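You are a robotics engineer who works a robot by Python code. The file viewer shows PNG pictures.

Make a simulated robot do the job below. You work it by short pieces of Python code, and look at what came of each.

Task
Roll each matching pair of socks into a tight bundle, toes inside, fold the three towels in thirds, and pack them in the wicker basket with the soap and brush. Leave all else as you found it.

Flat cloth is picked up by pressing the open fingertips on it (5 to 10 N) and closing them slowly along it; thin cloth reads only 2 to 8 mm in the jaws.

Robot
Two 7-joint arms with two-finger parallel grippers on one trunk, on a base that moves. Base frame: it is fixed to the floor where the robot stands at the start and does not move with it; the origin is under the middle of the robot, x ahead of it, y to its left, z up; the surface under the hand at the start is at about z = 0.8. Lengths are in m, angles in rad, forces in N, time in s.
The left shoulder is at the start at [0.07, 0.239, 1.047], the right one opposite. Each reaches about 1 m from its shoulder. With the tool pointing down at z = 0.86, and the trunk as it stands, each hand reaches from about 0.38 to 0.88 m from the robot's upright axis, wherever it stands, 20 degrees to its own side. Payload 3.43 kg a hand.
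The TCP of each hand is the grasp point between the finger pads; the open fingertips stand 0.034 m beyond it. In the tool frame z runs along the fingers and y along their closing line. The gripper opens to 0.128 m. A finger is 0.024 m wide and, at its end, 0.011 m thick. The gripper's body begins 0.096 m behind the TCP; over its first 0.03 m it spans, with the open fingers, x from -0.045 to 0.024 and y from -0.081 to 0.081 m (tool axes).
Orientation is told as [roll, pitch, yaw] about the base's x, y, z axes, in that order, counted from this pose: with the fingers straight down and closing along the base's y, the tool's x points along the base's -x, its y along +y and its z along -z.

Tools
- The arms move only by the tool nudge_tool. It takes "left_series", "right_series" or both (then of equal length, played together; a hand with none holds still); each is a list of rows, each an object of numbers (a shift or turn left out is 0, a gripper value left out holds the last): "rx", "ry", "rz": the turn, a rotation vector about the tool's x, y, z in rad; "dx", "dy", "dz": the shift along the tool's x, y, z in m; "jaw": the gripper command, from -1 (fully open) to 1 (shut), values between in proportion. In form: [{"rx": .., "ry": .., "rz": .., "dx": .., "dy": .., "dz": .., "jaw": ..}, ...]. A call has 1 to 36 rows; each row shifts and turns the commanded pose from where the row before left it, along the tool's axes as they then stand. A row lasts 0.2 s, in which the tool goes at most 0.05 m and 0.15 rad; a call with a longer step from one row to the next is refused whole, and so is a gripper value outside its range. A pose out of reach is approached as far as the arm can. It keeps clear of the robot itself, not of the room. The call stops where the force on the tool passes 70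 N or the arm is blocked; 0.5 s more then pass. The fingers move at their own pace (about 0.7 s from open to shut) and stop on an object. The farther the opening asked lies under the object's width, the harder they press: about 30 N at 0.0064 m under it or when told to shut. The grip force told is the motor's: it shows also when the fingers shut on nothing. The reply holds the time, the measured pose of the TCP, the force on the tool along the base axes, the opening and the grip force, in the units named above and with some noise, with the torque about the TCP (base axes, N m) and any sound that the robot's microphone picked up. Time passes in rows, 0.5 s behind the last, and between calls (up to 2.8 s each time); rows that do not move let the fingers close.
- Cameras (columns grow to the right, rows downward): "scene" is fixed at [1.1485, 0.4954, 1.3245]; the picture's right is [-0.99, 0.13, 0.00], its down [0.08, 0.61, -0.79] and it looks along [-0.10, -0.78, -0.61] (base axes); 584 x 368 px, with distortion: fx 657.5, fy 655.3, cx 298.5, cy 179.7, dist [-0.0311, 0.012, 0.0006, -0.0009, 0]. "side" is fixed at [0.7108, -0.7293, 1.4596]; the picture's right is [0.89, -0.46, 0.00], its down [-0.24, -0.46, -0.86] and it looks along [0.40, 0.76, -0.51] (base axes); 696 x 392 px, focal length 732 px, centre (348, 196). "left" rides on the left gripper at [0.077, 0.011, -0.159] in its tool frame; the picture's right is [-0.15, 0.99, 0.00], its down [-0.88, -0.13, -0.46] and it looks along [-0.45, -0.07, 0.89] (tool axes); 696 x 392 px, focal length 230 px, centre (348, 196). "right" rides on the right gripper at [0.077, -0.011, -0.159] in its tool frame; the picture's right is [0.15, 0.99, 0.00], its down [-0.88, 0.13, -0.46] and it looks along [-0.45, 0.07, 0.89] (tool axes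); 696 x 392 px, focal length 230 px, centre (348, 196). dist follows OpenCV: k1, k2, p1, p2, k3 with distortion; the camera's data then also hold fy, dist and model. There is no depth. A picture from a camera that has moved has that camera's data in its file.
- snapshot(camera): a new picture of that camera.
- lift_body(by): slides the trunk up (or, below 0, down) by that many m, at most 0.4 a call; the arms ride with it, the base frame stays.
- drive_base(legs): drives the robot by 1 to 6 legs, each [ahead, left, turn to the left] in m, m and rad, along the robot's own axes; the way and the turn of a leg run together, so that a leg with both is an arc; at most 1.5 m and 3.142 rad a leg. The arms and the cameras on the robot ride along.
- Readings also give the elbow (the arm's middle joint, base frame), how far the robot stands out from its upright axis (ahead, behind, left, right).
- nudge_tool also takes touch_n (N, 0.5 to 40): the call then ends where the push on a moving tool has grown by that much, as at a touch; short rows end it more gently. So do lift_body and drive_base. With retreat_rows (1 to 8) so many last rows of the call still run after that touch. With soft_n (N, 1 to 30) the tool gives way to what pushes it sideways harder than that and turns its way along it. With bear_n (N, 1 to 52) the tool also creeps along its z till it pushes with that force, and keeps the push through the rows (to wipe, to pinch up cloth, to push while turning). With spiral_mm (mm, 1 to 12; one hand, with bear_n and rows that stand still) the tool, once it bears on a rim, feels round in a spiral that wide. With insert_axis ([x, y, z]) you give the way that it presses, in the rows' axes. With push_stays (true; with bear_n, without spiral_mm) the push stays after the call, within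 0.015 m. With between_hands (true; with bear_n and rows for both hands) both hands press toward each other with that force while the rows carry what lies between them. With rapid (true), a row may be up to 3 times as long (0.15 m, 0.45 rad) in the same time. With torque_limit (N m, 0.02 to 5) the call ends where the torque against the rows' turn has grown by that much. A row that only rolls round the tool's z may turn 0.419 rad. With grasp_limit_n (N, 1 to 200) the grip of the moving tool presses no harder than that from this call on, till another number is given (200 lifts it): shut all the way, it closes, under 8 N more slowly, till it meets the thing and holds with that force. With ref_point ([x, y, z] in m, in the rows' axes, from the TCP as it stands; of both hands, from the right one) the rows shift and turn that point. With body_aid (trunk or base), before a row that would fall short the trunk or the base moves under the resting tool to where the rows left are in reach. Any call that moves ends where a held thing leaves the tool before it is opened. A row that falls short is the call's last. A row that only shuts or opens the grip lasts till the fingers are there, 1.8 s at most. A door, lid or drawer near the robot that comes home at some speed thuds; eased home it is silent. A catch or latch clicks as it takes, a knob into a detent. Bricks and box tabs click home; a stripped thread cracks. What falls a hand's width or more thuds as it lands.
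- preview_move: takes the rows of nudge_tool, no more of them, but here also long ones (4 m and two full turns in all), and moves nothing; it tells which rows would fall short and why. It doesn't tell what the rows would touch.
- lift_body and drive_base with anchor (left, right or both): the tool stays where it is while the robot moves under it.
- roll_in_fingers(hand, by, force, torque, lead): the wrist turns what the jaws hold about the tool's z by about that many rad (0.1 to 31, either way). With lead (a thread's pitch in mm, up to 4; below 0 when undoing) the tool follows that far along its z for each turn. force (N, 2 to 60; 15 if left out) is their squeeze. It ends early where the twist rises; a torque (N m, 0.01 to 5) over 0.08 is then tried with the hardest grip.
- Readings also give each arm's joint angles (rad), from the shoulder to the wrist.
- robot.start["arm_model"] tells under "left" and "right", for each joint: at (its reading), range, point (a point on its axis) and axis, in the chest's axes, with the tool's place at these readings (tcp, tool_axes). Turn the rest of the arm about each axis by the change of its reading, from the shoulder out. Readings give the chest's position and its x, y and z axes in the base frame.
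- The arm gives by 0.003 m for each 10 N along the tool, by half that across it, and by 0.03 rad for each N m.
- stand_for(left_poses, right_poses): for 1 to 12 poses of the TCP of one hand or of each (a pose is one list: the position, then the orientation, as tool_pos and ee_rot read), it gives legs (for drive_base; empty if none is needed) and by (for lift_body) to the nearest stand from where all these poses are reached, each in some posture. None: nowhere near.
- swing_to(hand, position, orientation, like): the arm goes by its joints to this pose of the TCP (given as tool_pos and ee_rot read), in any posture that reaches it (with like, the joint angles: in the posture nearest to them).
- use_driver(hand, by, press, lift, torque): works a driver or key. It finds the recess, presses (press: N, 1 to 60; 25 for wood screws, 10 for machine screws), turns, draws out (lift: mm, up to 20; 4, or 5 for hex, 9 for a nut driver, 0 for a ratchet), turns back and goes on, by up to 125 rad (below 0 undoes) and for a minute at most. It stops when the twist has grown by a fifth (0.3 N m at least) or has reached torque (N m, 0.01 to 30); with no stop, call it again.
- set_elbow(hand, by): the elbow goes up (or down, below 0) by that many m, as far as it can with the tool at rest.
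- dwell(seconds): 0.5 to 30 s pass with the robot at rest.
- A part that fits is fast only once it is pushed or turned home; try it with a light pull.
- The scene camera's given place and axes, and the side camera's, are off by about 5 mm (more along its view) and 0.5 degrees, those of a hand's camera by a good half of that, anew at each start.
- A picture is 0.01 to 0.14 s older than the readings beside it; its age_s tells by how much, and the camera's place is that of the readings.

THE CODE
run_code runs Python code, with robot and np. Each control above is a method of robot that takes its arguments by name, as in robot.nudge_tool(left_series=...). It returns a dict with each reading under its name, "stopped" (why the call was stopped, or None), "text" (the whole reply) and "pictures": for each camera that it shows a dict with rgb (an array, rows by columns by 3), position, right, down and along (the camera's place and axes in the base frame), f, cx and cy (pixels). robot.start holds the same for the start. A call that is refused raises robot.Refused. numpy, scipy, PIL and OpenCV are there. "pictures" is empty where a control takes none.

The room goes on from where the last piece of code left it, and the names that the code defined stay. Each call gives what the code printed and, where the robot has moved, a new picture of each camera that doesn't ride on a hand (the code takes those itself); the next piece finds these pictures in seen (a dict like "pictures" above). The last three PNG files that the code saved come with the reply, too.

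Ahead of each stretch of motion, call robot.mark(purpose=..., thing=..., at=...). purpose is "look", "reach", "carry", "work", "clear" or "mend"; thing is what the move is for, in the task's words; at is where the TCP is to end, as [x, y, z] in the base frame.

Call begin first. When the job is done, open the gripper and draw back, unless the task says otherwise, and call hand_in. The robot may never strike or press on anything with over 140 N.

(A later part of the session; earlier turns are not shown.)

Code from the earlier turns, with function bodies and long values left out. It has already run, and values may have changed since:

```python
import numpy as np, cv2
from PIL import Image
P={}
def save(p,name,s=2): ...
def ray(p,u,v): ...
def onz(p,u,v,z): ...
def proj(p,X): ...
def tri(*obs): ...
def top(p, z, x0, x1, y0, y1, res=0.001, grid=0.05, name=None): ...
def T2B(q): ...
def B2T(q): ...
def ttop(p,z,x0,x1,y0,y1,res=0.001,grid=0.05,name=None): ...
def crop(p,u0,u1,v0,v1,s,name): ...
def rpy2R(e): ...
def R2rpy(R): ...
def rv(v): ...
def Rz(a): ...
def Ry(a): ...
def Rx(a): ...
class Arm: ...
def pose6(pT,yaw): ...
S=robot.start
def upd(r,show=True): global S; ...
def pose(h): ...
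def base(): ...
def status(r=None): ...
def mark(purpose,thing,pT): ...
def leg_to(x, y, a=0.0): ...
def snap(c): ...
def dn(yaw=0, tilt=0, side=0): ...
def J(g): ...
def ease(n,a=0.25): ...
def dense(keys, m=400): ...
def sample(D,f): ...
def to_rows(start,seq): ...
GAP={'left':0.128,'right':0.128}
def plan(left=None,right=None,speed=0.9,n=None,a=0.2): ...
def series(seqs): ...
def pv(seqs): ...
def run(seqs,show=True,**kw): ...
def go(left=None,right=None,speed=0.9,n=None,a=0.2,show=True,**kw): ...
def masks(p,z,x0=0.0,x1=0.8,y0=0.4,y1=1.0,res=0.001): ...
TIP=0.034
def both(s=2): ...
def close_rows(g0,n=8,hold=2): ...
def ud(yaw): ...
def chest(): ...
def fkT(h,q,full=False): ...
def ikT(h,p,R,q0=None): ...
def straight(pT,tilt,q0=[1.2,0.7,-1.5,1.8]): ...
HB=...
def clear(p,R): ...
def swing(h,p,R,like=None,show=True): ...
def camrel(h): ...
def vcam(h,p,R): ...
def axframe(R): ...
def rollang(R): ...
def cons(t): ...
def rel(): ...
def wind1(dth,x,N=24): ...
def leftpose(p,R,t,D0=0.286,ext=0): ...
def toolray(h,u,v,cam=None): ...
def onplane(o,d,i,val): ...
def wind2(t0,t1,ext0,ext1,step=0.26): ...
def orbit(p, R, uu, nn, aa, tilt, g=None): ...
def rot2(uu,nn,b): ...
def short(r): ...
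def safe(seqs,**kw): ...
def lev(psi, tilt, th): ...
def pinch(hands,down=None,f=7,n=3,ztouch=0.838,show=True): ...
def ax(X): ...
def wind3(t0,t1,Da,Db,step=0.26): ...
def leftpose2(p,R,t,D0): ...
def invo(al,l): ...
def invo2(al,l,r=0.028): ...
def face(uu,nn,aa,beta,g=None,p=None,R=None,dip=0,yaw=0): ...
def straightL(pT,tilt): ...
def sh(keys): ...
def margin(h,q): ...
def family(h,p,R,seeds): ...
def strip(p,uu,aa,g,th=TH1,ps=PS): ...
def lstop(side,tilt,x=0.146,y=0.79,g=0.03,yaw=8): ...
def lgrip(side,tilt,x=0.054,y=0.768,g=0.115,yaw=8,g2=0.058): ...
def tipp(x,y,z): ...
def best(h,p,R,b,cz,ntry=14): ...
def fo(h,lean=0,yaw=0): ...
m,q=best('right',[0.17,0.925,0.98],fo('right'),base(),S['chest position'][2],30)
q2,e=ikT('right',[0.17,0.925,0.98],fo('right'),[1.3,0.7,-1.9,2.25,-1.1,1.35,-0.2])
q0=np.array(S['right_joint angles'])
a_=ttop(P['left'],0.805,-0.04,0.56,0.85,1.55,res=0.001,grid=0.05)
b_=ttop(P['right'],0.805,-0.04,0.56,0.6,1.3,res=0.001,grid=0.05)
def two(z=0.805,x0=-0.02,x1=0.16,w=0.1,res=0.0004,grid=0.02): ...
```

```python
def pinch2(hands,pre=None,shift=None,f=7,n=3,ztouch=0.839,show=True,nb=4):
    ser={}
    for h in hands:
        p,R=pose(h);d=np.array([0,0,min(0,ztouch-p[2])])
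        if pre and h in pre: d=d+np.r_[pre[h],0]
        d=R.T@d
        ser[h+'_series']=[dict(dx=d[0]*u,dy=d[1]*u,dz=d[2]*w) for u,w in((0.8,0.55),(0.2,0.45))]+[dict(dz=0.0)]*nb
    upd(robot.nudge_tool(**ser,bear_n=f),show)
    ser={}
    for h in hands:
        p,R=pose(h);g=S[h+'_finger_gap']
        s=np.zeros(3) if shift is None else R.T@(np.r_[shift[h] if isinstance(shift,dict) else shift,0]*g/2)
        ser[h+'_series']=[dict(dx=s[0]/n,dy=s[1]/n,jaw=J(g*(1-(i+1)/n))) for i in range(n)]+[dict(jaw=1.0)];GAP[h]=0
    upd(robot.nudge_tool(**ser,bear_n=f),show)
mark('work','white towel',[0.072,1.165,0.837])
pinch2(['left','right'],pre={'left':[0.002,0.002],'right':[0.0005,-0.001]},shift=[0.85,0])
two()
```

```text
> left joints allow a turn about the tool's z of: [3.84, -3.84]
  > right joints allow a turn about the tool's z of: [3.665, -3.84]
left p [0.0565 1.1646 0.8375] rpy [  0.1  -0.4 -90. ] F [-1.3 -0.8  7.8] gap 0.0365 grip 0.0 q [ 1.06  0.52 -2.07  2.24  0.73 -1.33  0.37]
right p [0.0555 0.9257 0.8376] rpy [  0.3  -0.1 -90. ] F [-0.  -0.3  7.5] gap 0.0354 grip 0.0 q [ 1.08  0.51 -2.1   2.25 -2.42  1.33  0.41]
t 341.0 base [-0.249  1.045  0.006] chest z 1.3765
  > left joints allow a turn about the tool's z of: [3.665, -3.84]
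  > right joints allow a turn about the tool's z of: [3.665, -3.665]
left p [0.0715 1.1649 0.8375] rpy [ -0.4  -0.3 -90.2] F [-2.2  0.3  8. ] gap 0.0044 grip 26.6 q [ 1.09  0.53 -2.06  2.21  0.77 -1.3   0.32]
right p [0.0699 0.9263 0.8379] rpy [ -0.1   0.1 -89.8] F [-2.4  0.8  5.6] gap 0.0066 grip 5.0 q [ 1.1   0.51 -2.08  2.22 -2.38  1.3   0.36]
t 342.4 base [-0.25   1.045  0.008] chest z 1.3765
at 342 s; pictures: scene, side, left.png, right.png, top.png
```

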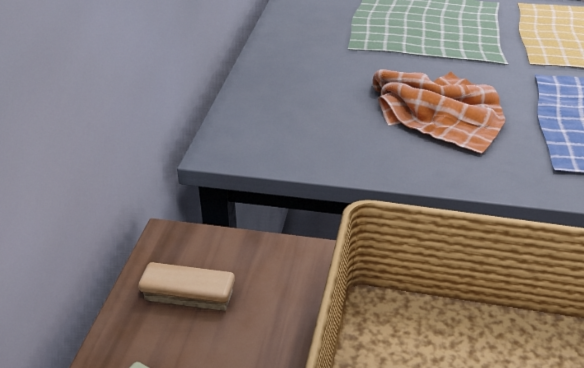

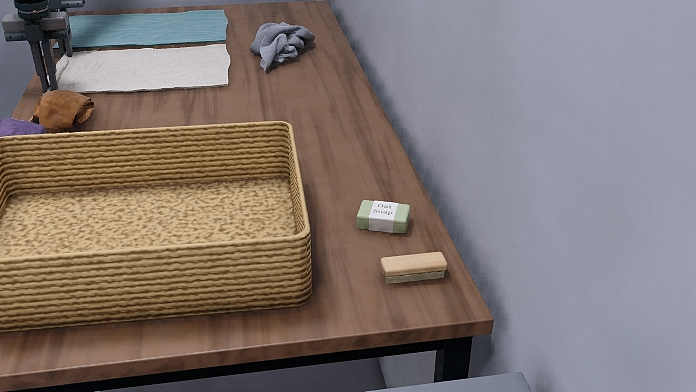

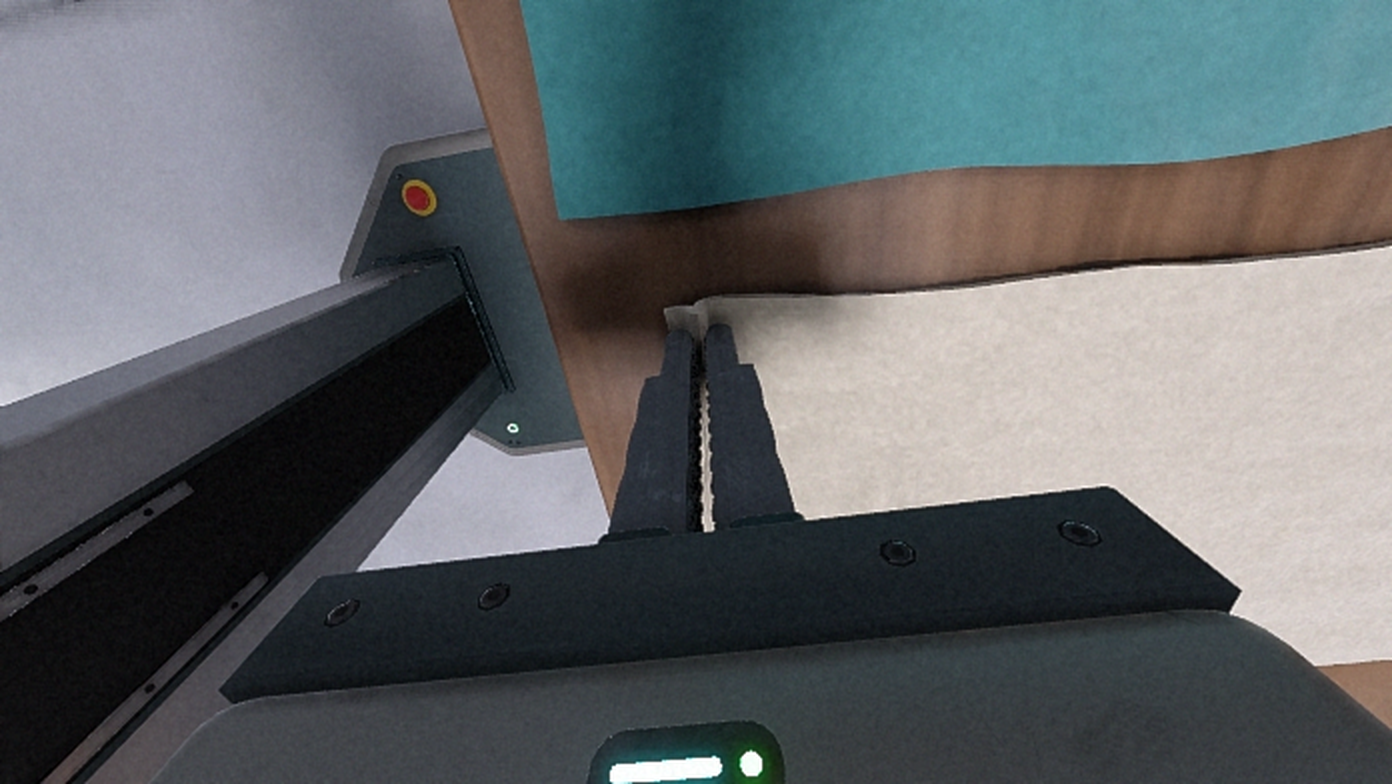

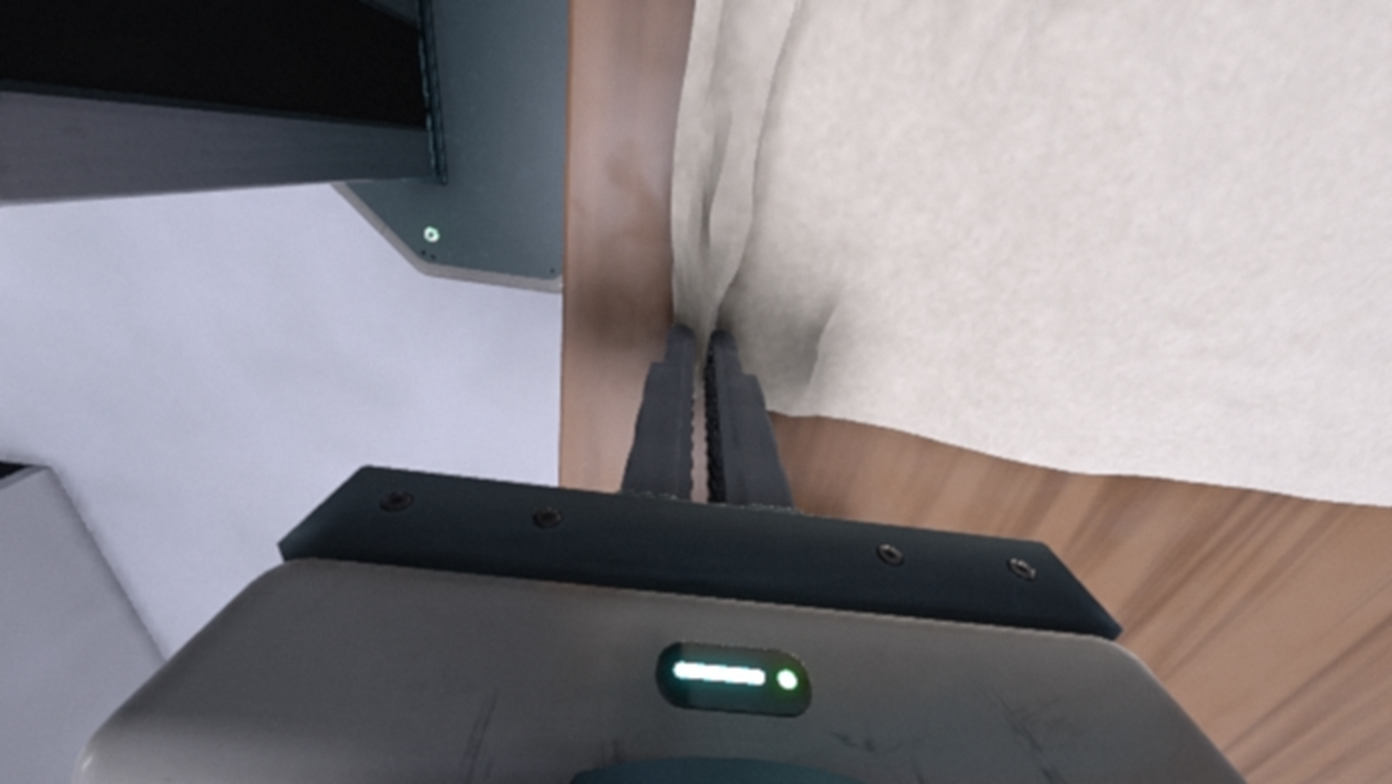

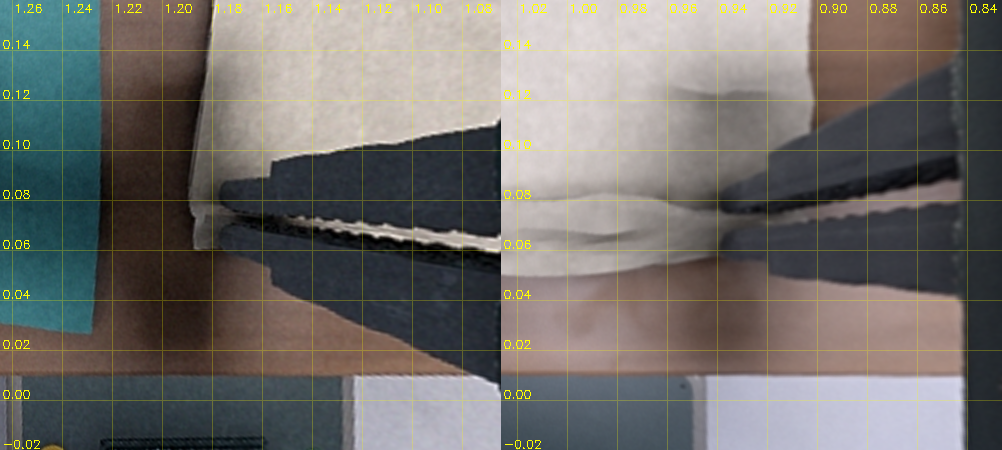

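```python
def tk(h,x,y,z,lean,g=0.0,yaw=0):
    R=fo(h,lean,yaw);return (np.array([x,y,z])-TIP*R[:,2],R,g)
def foldkeys(h,xs,xe,ys,ye,zend=0.823,lean=38,hk=0.84):
    xm=(xs+xe)/2;L=abs(xe-xs)/2;sg=np.sign(xe-xs);ks=[]
    for a in(25,55,90,125,155,180):
        w=a/180;ar=np.radians(a)
        ks.append(tk(h,xm-sg*L*np.cos(ar)*(1-0.08*np.sin(ar)),ys+(ye-ys)*w,0.804+hk*L*np.sin(ar)+(zend-0.804)*w**2,sg*lean*w**1.2))
    return ks
kl=foldkeys('left',0.072,0.272,1.165,1.160);kr=foldkeys('right',0.071,0.270,0.926,0.920)
mark('work','white towel',kl[-1][0])
safe(plan(left=kl,right=kr,speed=0.55))
two(z=0.812,x0=0.1,x1=0.52,w=0.14,res=0.0005)
```

```text
preview 14 rows: every row is in reach
  > left joints allow a turn about the tool's z of: [2.094, -4.014]
  > right joints allow a turn about the tool's z of: [4.014, -2.094]
left p [0.2944 1.1607 0.8493] rpy [-37.4   0.  -89.4] F [ 2.6 -1.3 -0.5] gap 0.0042 grip 27.0 q [ 1.17  0.23 -1.81  0.96  1.87 -1.56 -0.87]
right p [0.2924 0.9193 0.849 ] rpy [-37.8   0.2 -90.1] F [ 0.6  1.3 -0.7] gap 0.0059 grip 3.1 q [ 1.18  0.26 -1.85  0.98 -1.23  1.54 -0.88]
t 345.5 base [-0.249  1.045  0.006] chest z 1.3764
at 346 s; pictures: scene, side, left.png, right.png, top.png
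```

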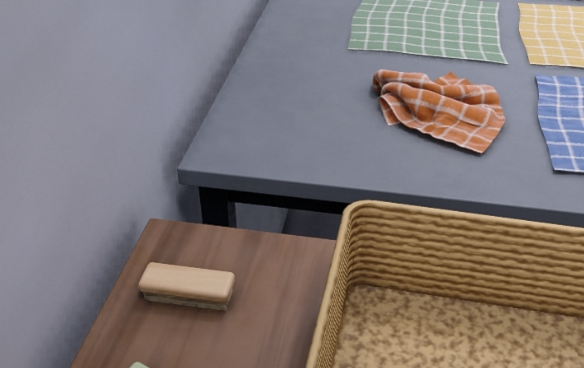

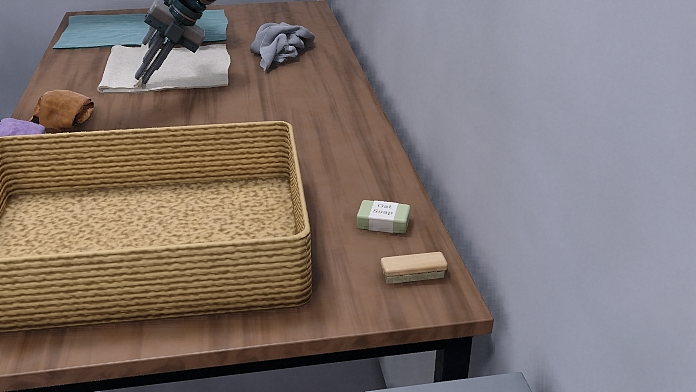

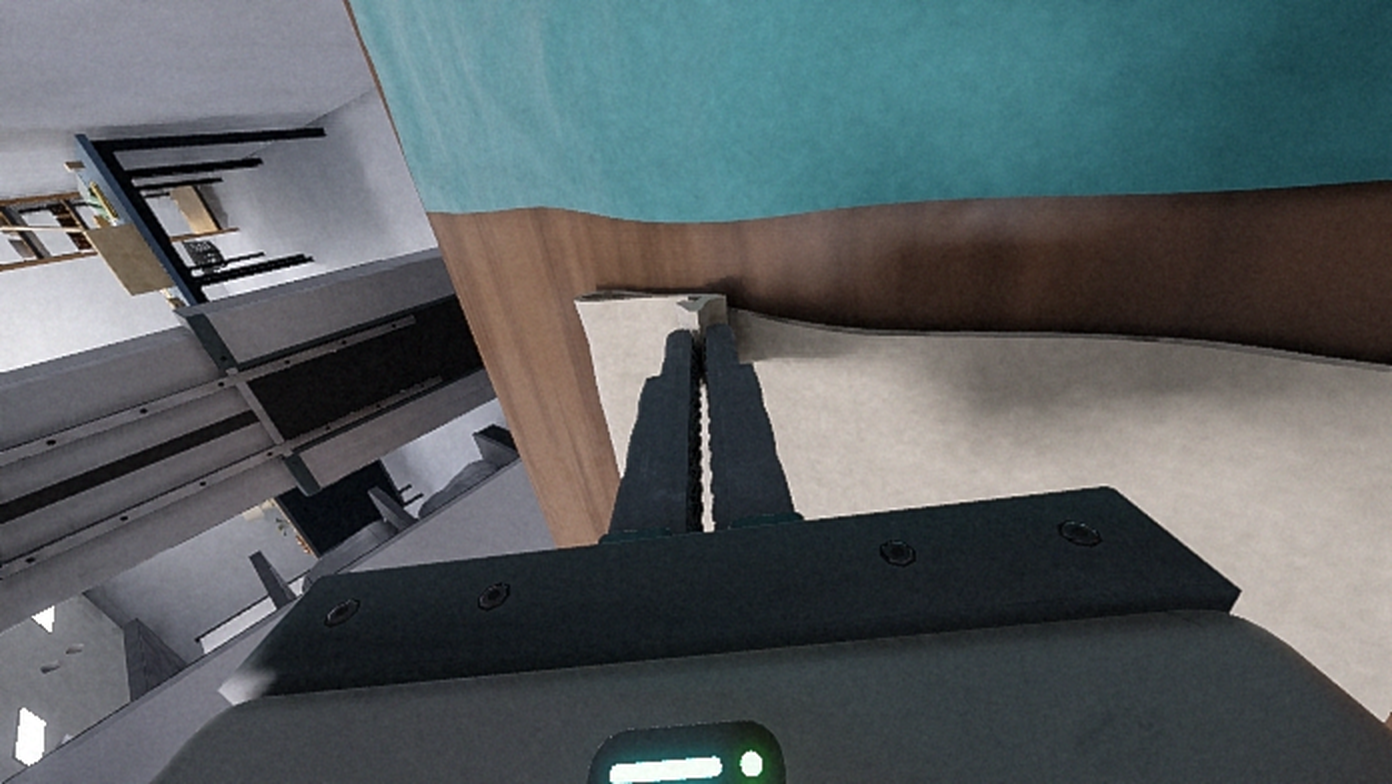

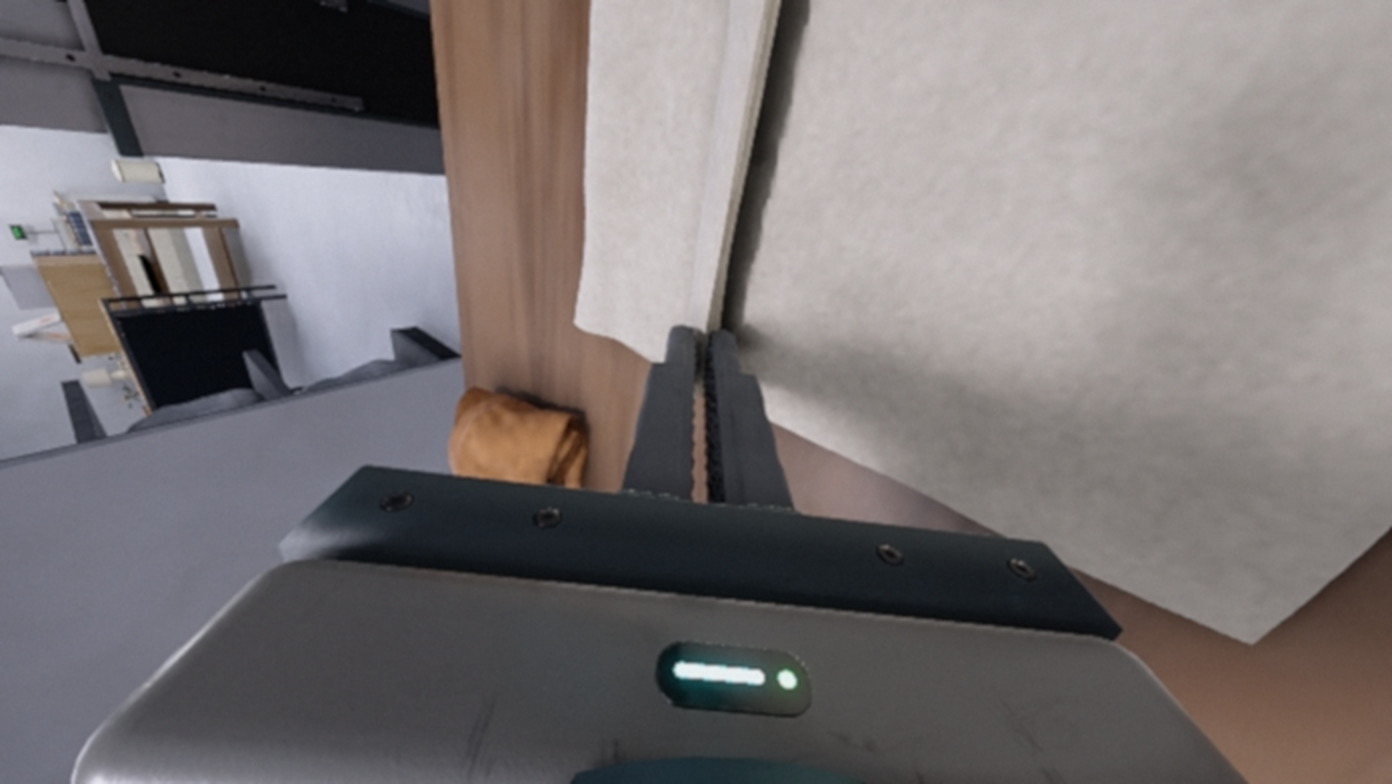

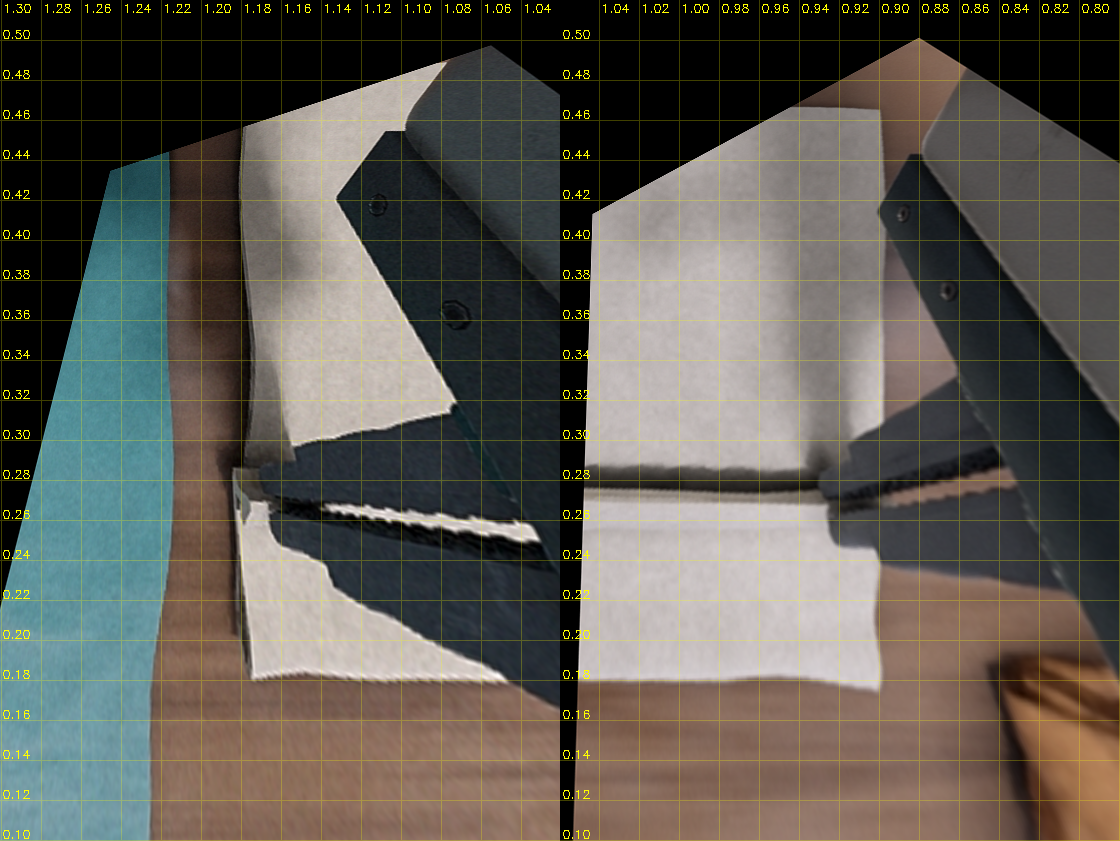

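```python
mark('clear','white towel',[0.31,1.16,0.855])
seq={}
for h in('left','right'):
    p,R=pose(h);t=p+TIP*R[:,2]
    seq[h]=[(p,R,0.016),tk(h,t[0]+0.008,t[1],0.823,30,0.026),tk(h,t[0]+0.016,t[1],0.821,22,0.036)]
safe(seq)
two(z=0.812,x0=0.15,x1=0.40,w=0.12,res=0.0004)
```

```text
preview 3 rows: every row is in reach
  > left joints allow a turn about the tool's z of: [2.269, -3.665]
  > right joints allow a turn about the tool's z of: [3.665, -2.269]
left p [0.3019 1.1609 0.8522] rpy [-22.4   0.1 -90.3] F [ 1.6  0.1 -0.4] gap 0.0361 grip 0.2 q [ 1.24  0.34 -1.87  1.28  1.7  -1.32 -0.66]
right p [0.3004 0.9193 0.8518] rpy [-22.   0. -90.] F [ 0.1 -0.7 -0.7] gap 0.0361 grip 0.1 q [ 1.25  0.37 -1.89  1.31 -1.44  1.29 -0.65]
t 347.7 base [-0.249  1.045  0.006] chest z 1.377
at 348 s; pictures: scene, side, left.png, right.png, top.png
```

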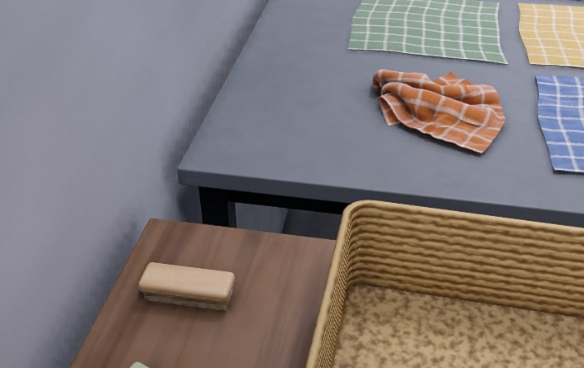

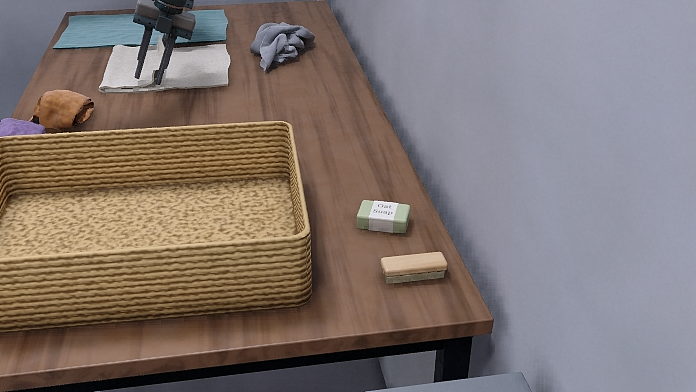

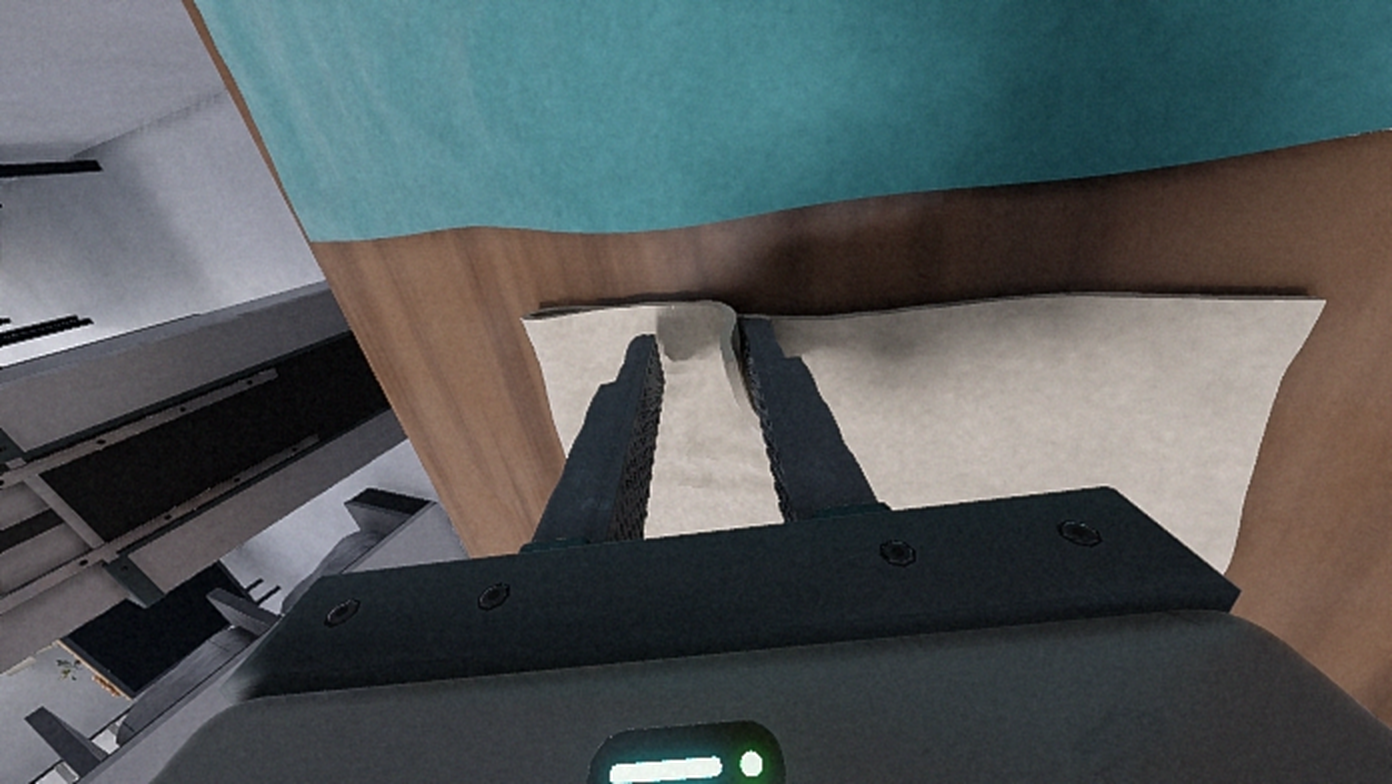

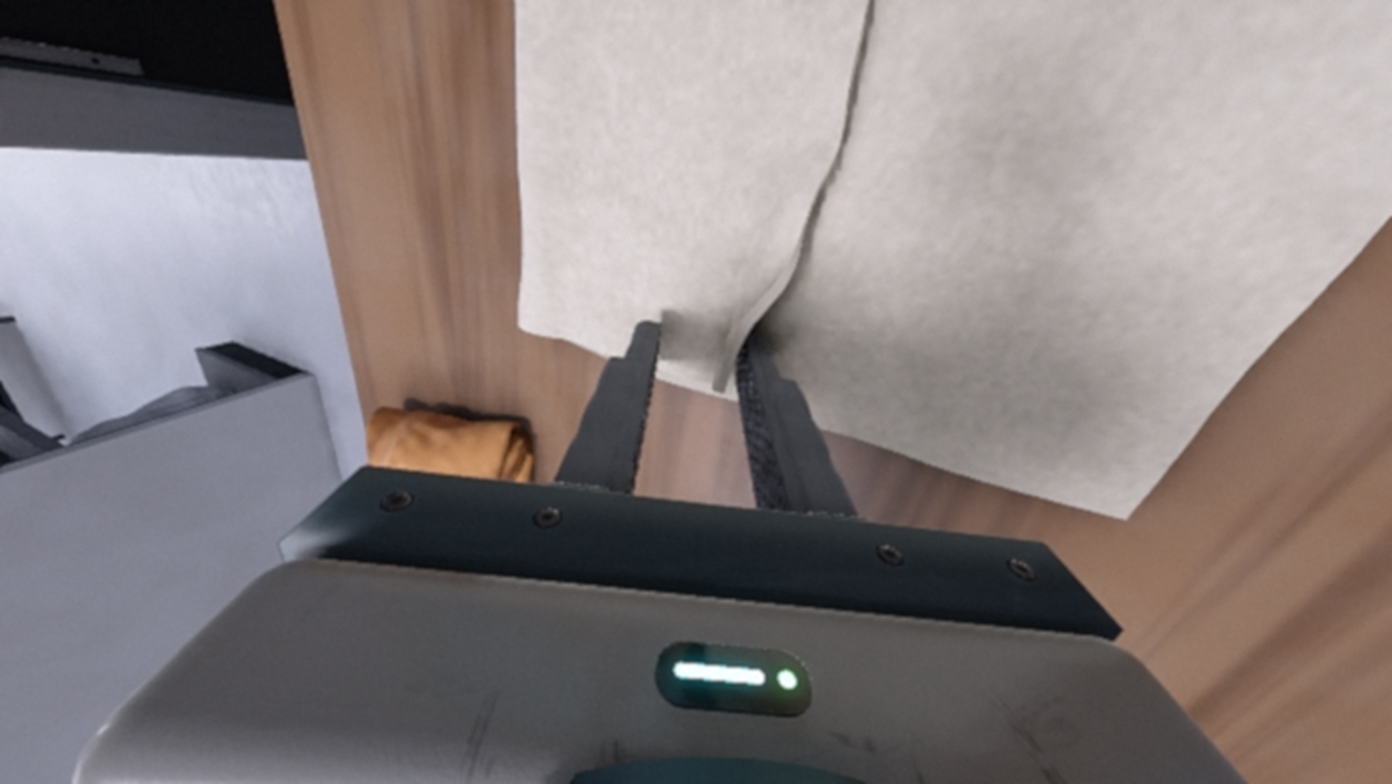

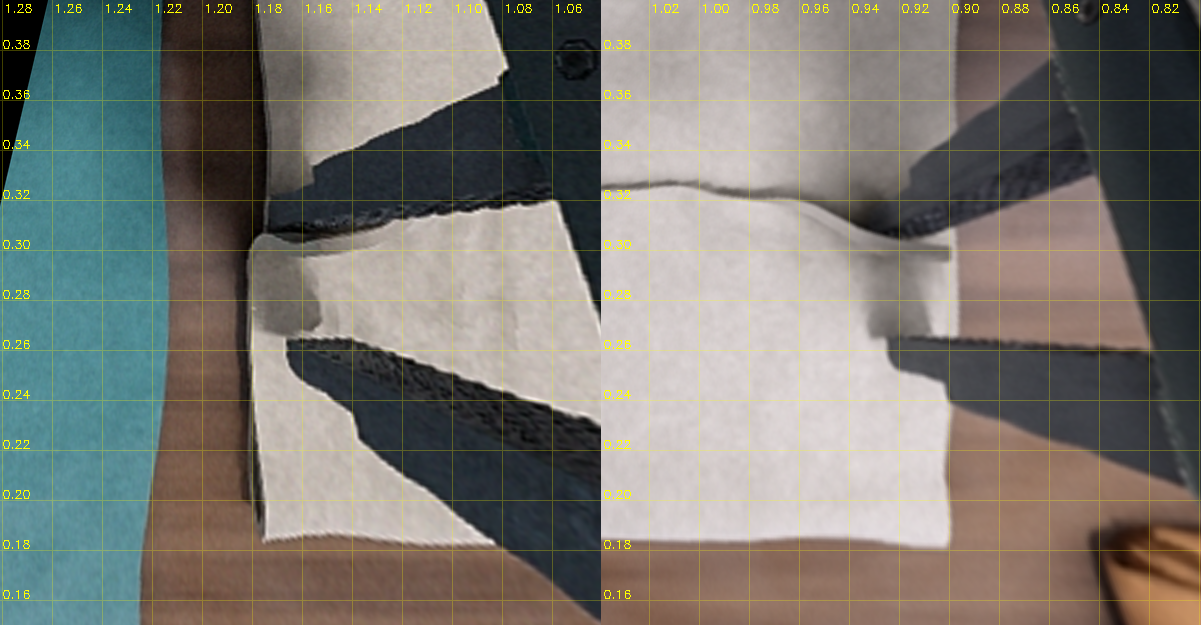

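```python
mark('reach','white towel',[0.452,1.156,0.85])
ks={h:[tk(h,0.325,y,0.838,14,0.036),tk(h,0.39,y,0.85,5,0.036),tk(h,0.452,y,0.817,0,0.036)] for h,y in(('left',1.157),('right',0.921))}
safe(plan(**ks,speed=0.7))
two(z=0.805,x0=0.28,x1=0.56,w=0.1,res=0.0004)
```

```text
preview 7 rows: every row is in reach
  > left joints allow a turn about the tool's z of: [2.094, -3.665]
  > right joints allow a turn about the tool's z of: [3.665, -2.094]
left p [0.452  1.1572 0.8518] rpy [  0.   -0.1 -90.1] F [ 0.1 -0.3 -0.2] gap 0.0361 grip 0.1 q [ 1.27  0.25 -1.86  1.02  1.49 -1.11 -0.74]
right p [0.4515 0.9202 0.8515] rpy [ -0.1   0.  -90. ] F [-0.2 -0.1  0.5] gap 0.0361 grip 0.1 q [ 1.29  0.27 -1.9   1.05 -1.62  1.09 -0.73]
t 349.6 base [-0.249  1.045  0.006] chest z 1.3763
at 350 s; pictures: scene, side, left.png, right.png, top.png
```

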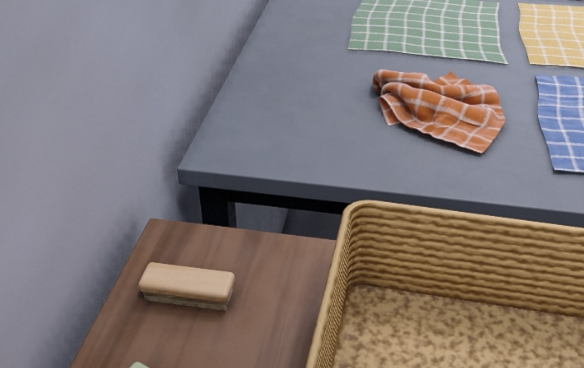

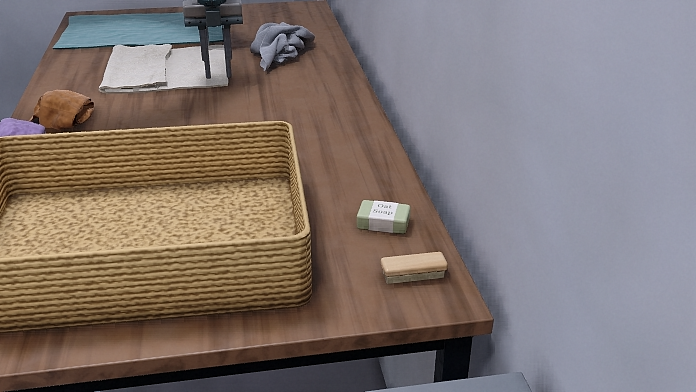

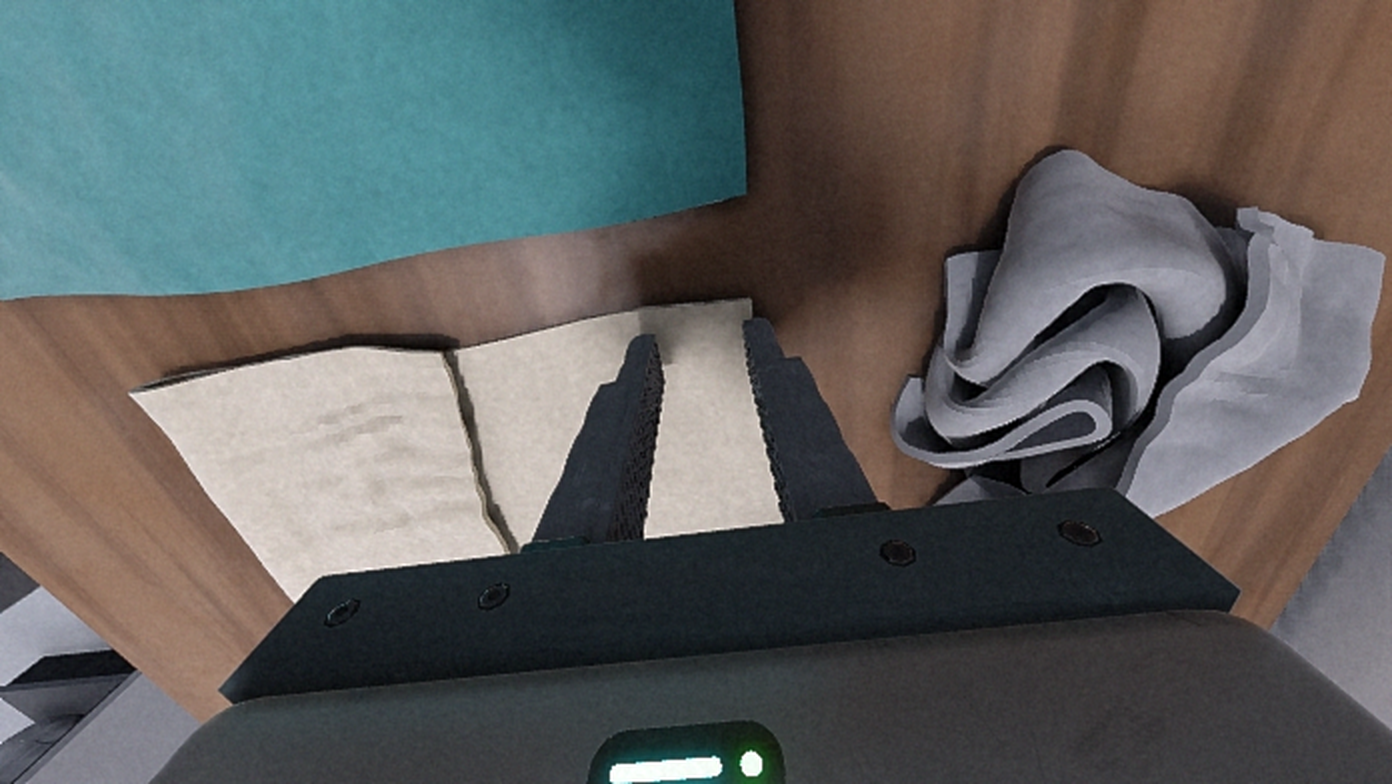

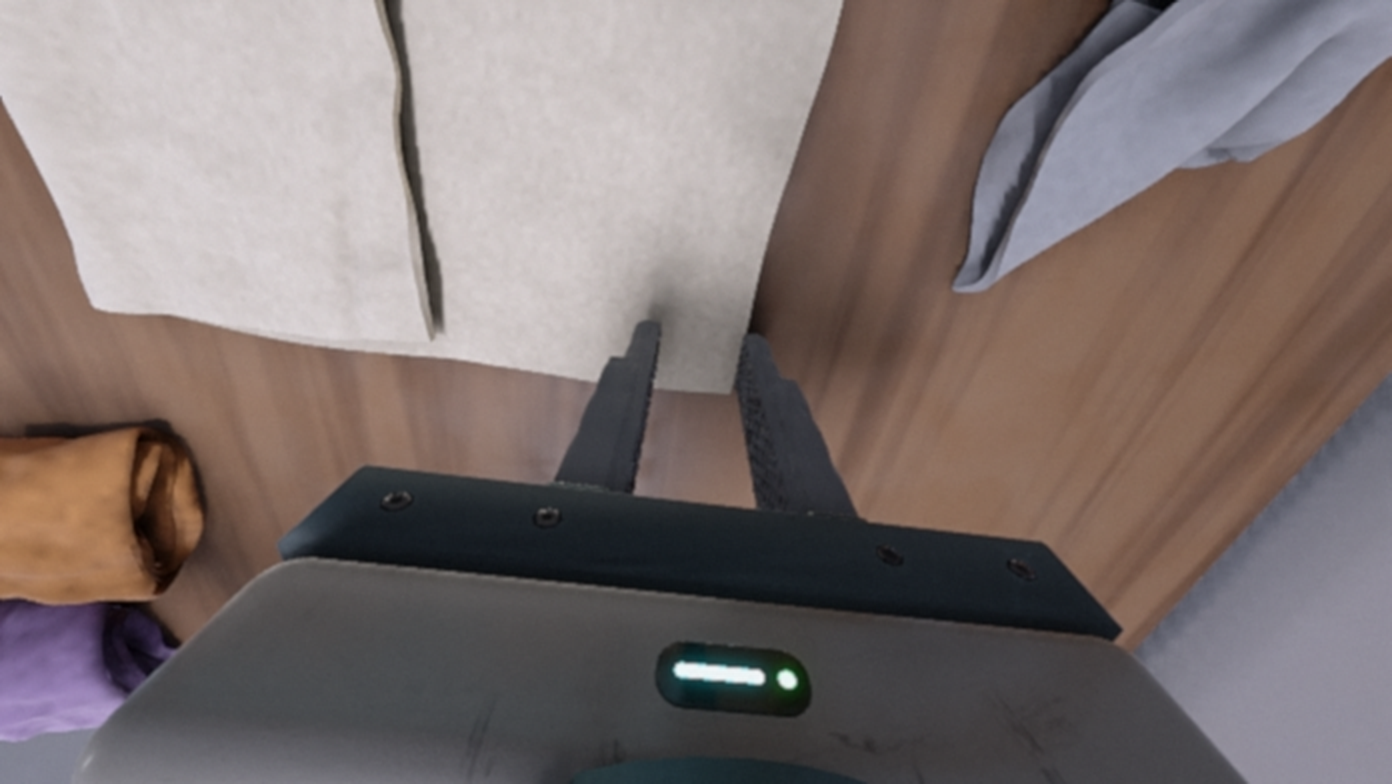

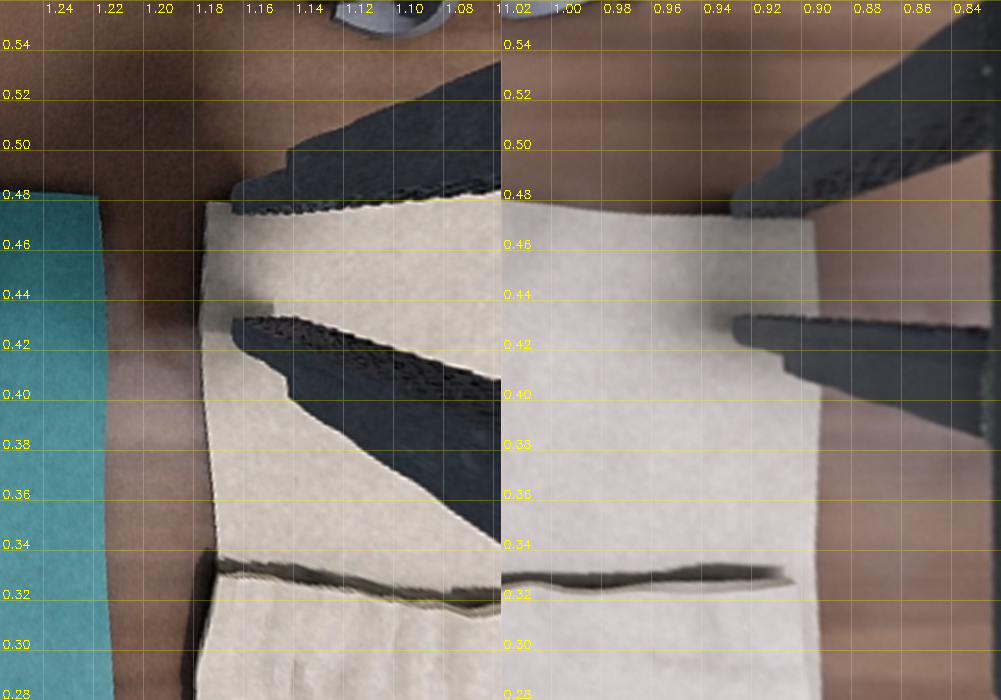

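```python
Pg1=P['left'];Pg2=P['right']
mark('work','white towel',[0.228,1.158,0.855])
pinch2(['left','right'],pre={'left':[-0.002,-0.001],'right':[-0.007,-0.001]},shift=[-0.85,0],show=False);status()
xl,xr=pose('left')[0][0],pose('right')[0][0]
if min(S['left_finger_gap'],S['right_finger_gap'])>0.003:
    kl=foldkeys('left',xl,0.249,1.156,1.158,zend=0.829,lean=36,hk=0.9);kr=foldkeys('right',xr,0.248,0.919,0.922,zend=0.829,lean=36,hk=0.9)
    safe(plan(left=kl,right=kr,speed=0.55))
two(z=0.815,x0=0.12,x1=0.40,w=0.12,res=0.0004)
```

```text
left p [0.4368 1.156  0.8375] rpy [  0.3  -0.1 -90.1] F [ 2.8 -0.4  6.5] gap 0.007 grip 2.6 q [ 1.24  0.26 -1.86  1.07  1.45 -1.09 -0.69]
right p [0.4317 0.9199 0.8378] rpy [  0.2   0.  -90.1] F [2.3 0.2 6.6] gap 0.0066 grip 3.6 q [ 1.27  0.3  -1.92  1.12 -1.66  1.06 -0.67]
t 352.1 base [-0.249  1.045  0.006] chest z 1.3763
preview 13 rows: every row is in reach
  > left joints allow a turn about the tool's z of: [3.84, -4.363]
  > right joints allow a turn about the tool's z of: [1.92, -3.84]
left p [0.2272 1.1587 0.8541] rpy [ 35.6   0.  -90. ] F [-1.1  1.1 -0.6] gap 0.0042 grip 30.4 q [ 1.11  0.48 -2.12  2.11  0.18 -1.47  0.46]
right p [0.226  0.923  0.8546] rpy [ 35.6  -0.6 -90.4] F [-0.3  1.5  1.8] gap 0.0042 grip 29.9 q [ 1.41  0.22 -2.56  2.12 -2.86  1.36  0.95]
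t 356.1 base [-0.249  1.045  0.008] chest z 1.3759
at 356 s; pictures: scene, side, left.png, right.png, top.png
```

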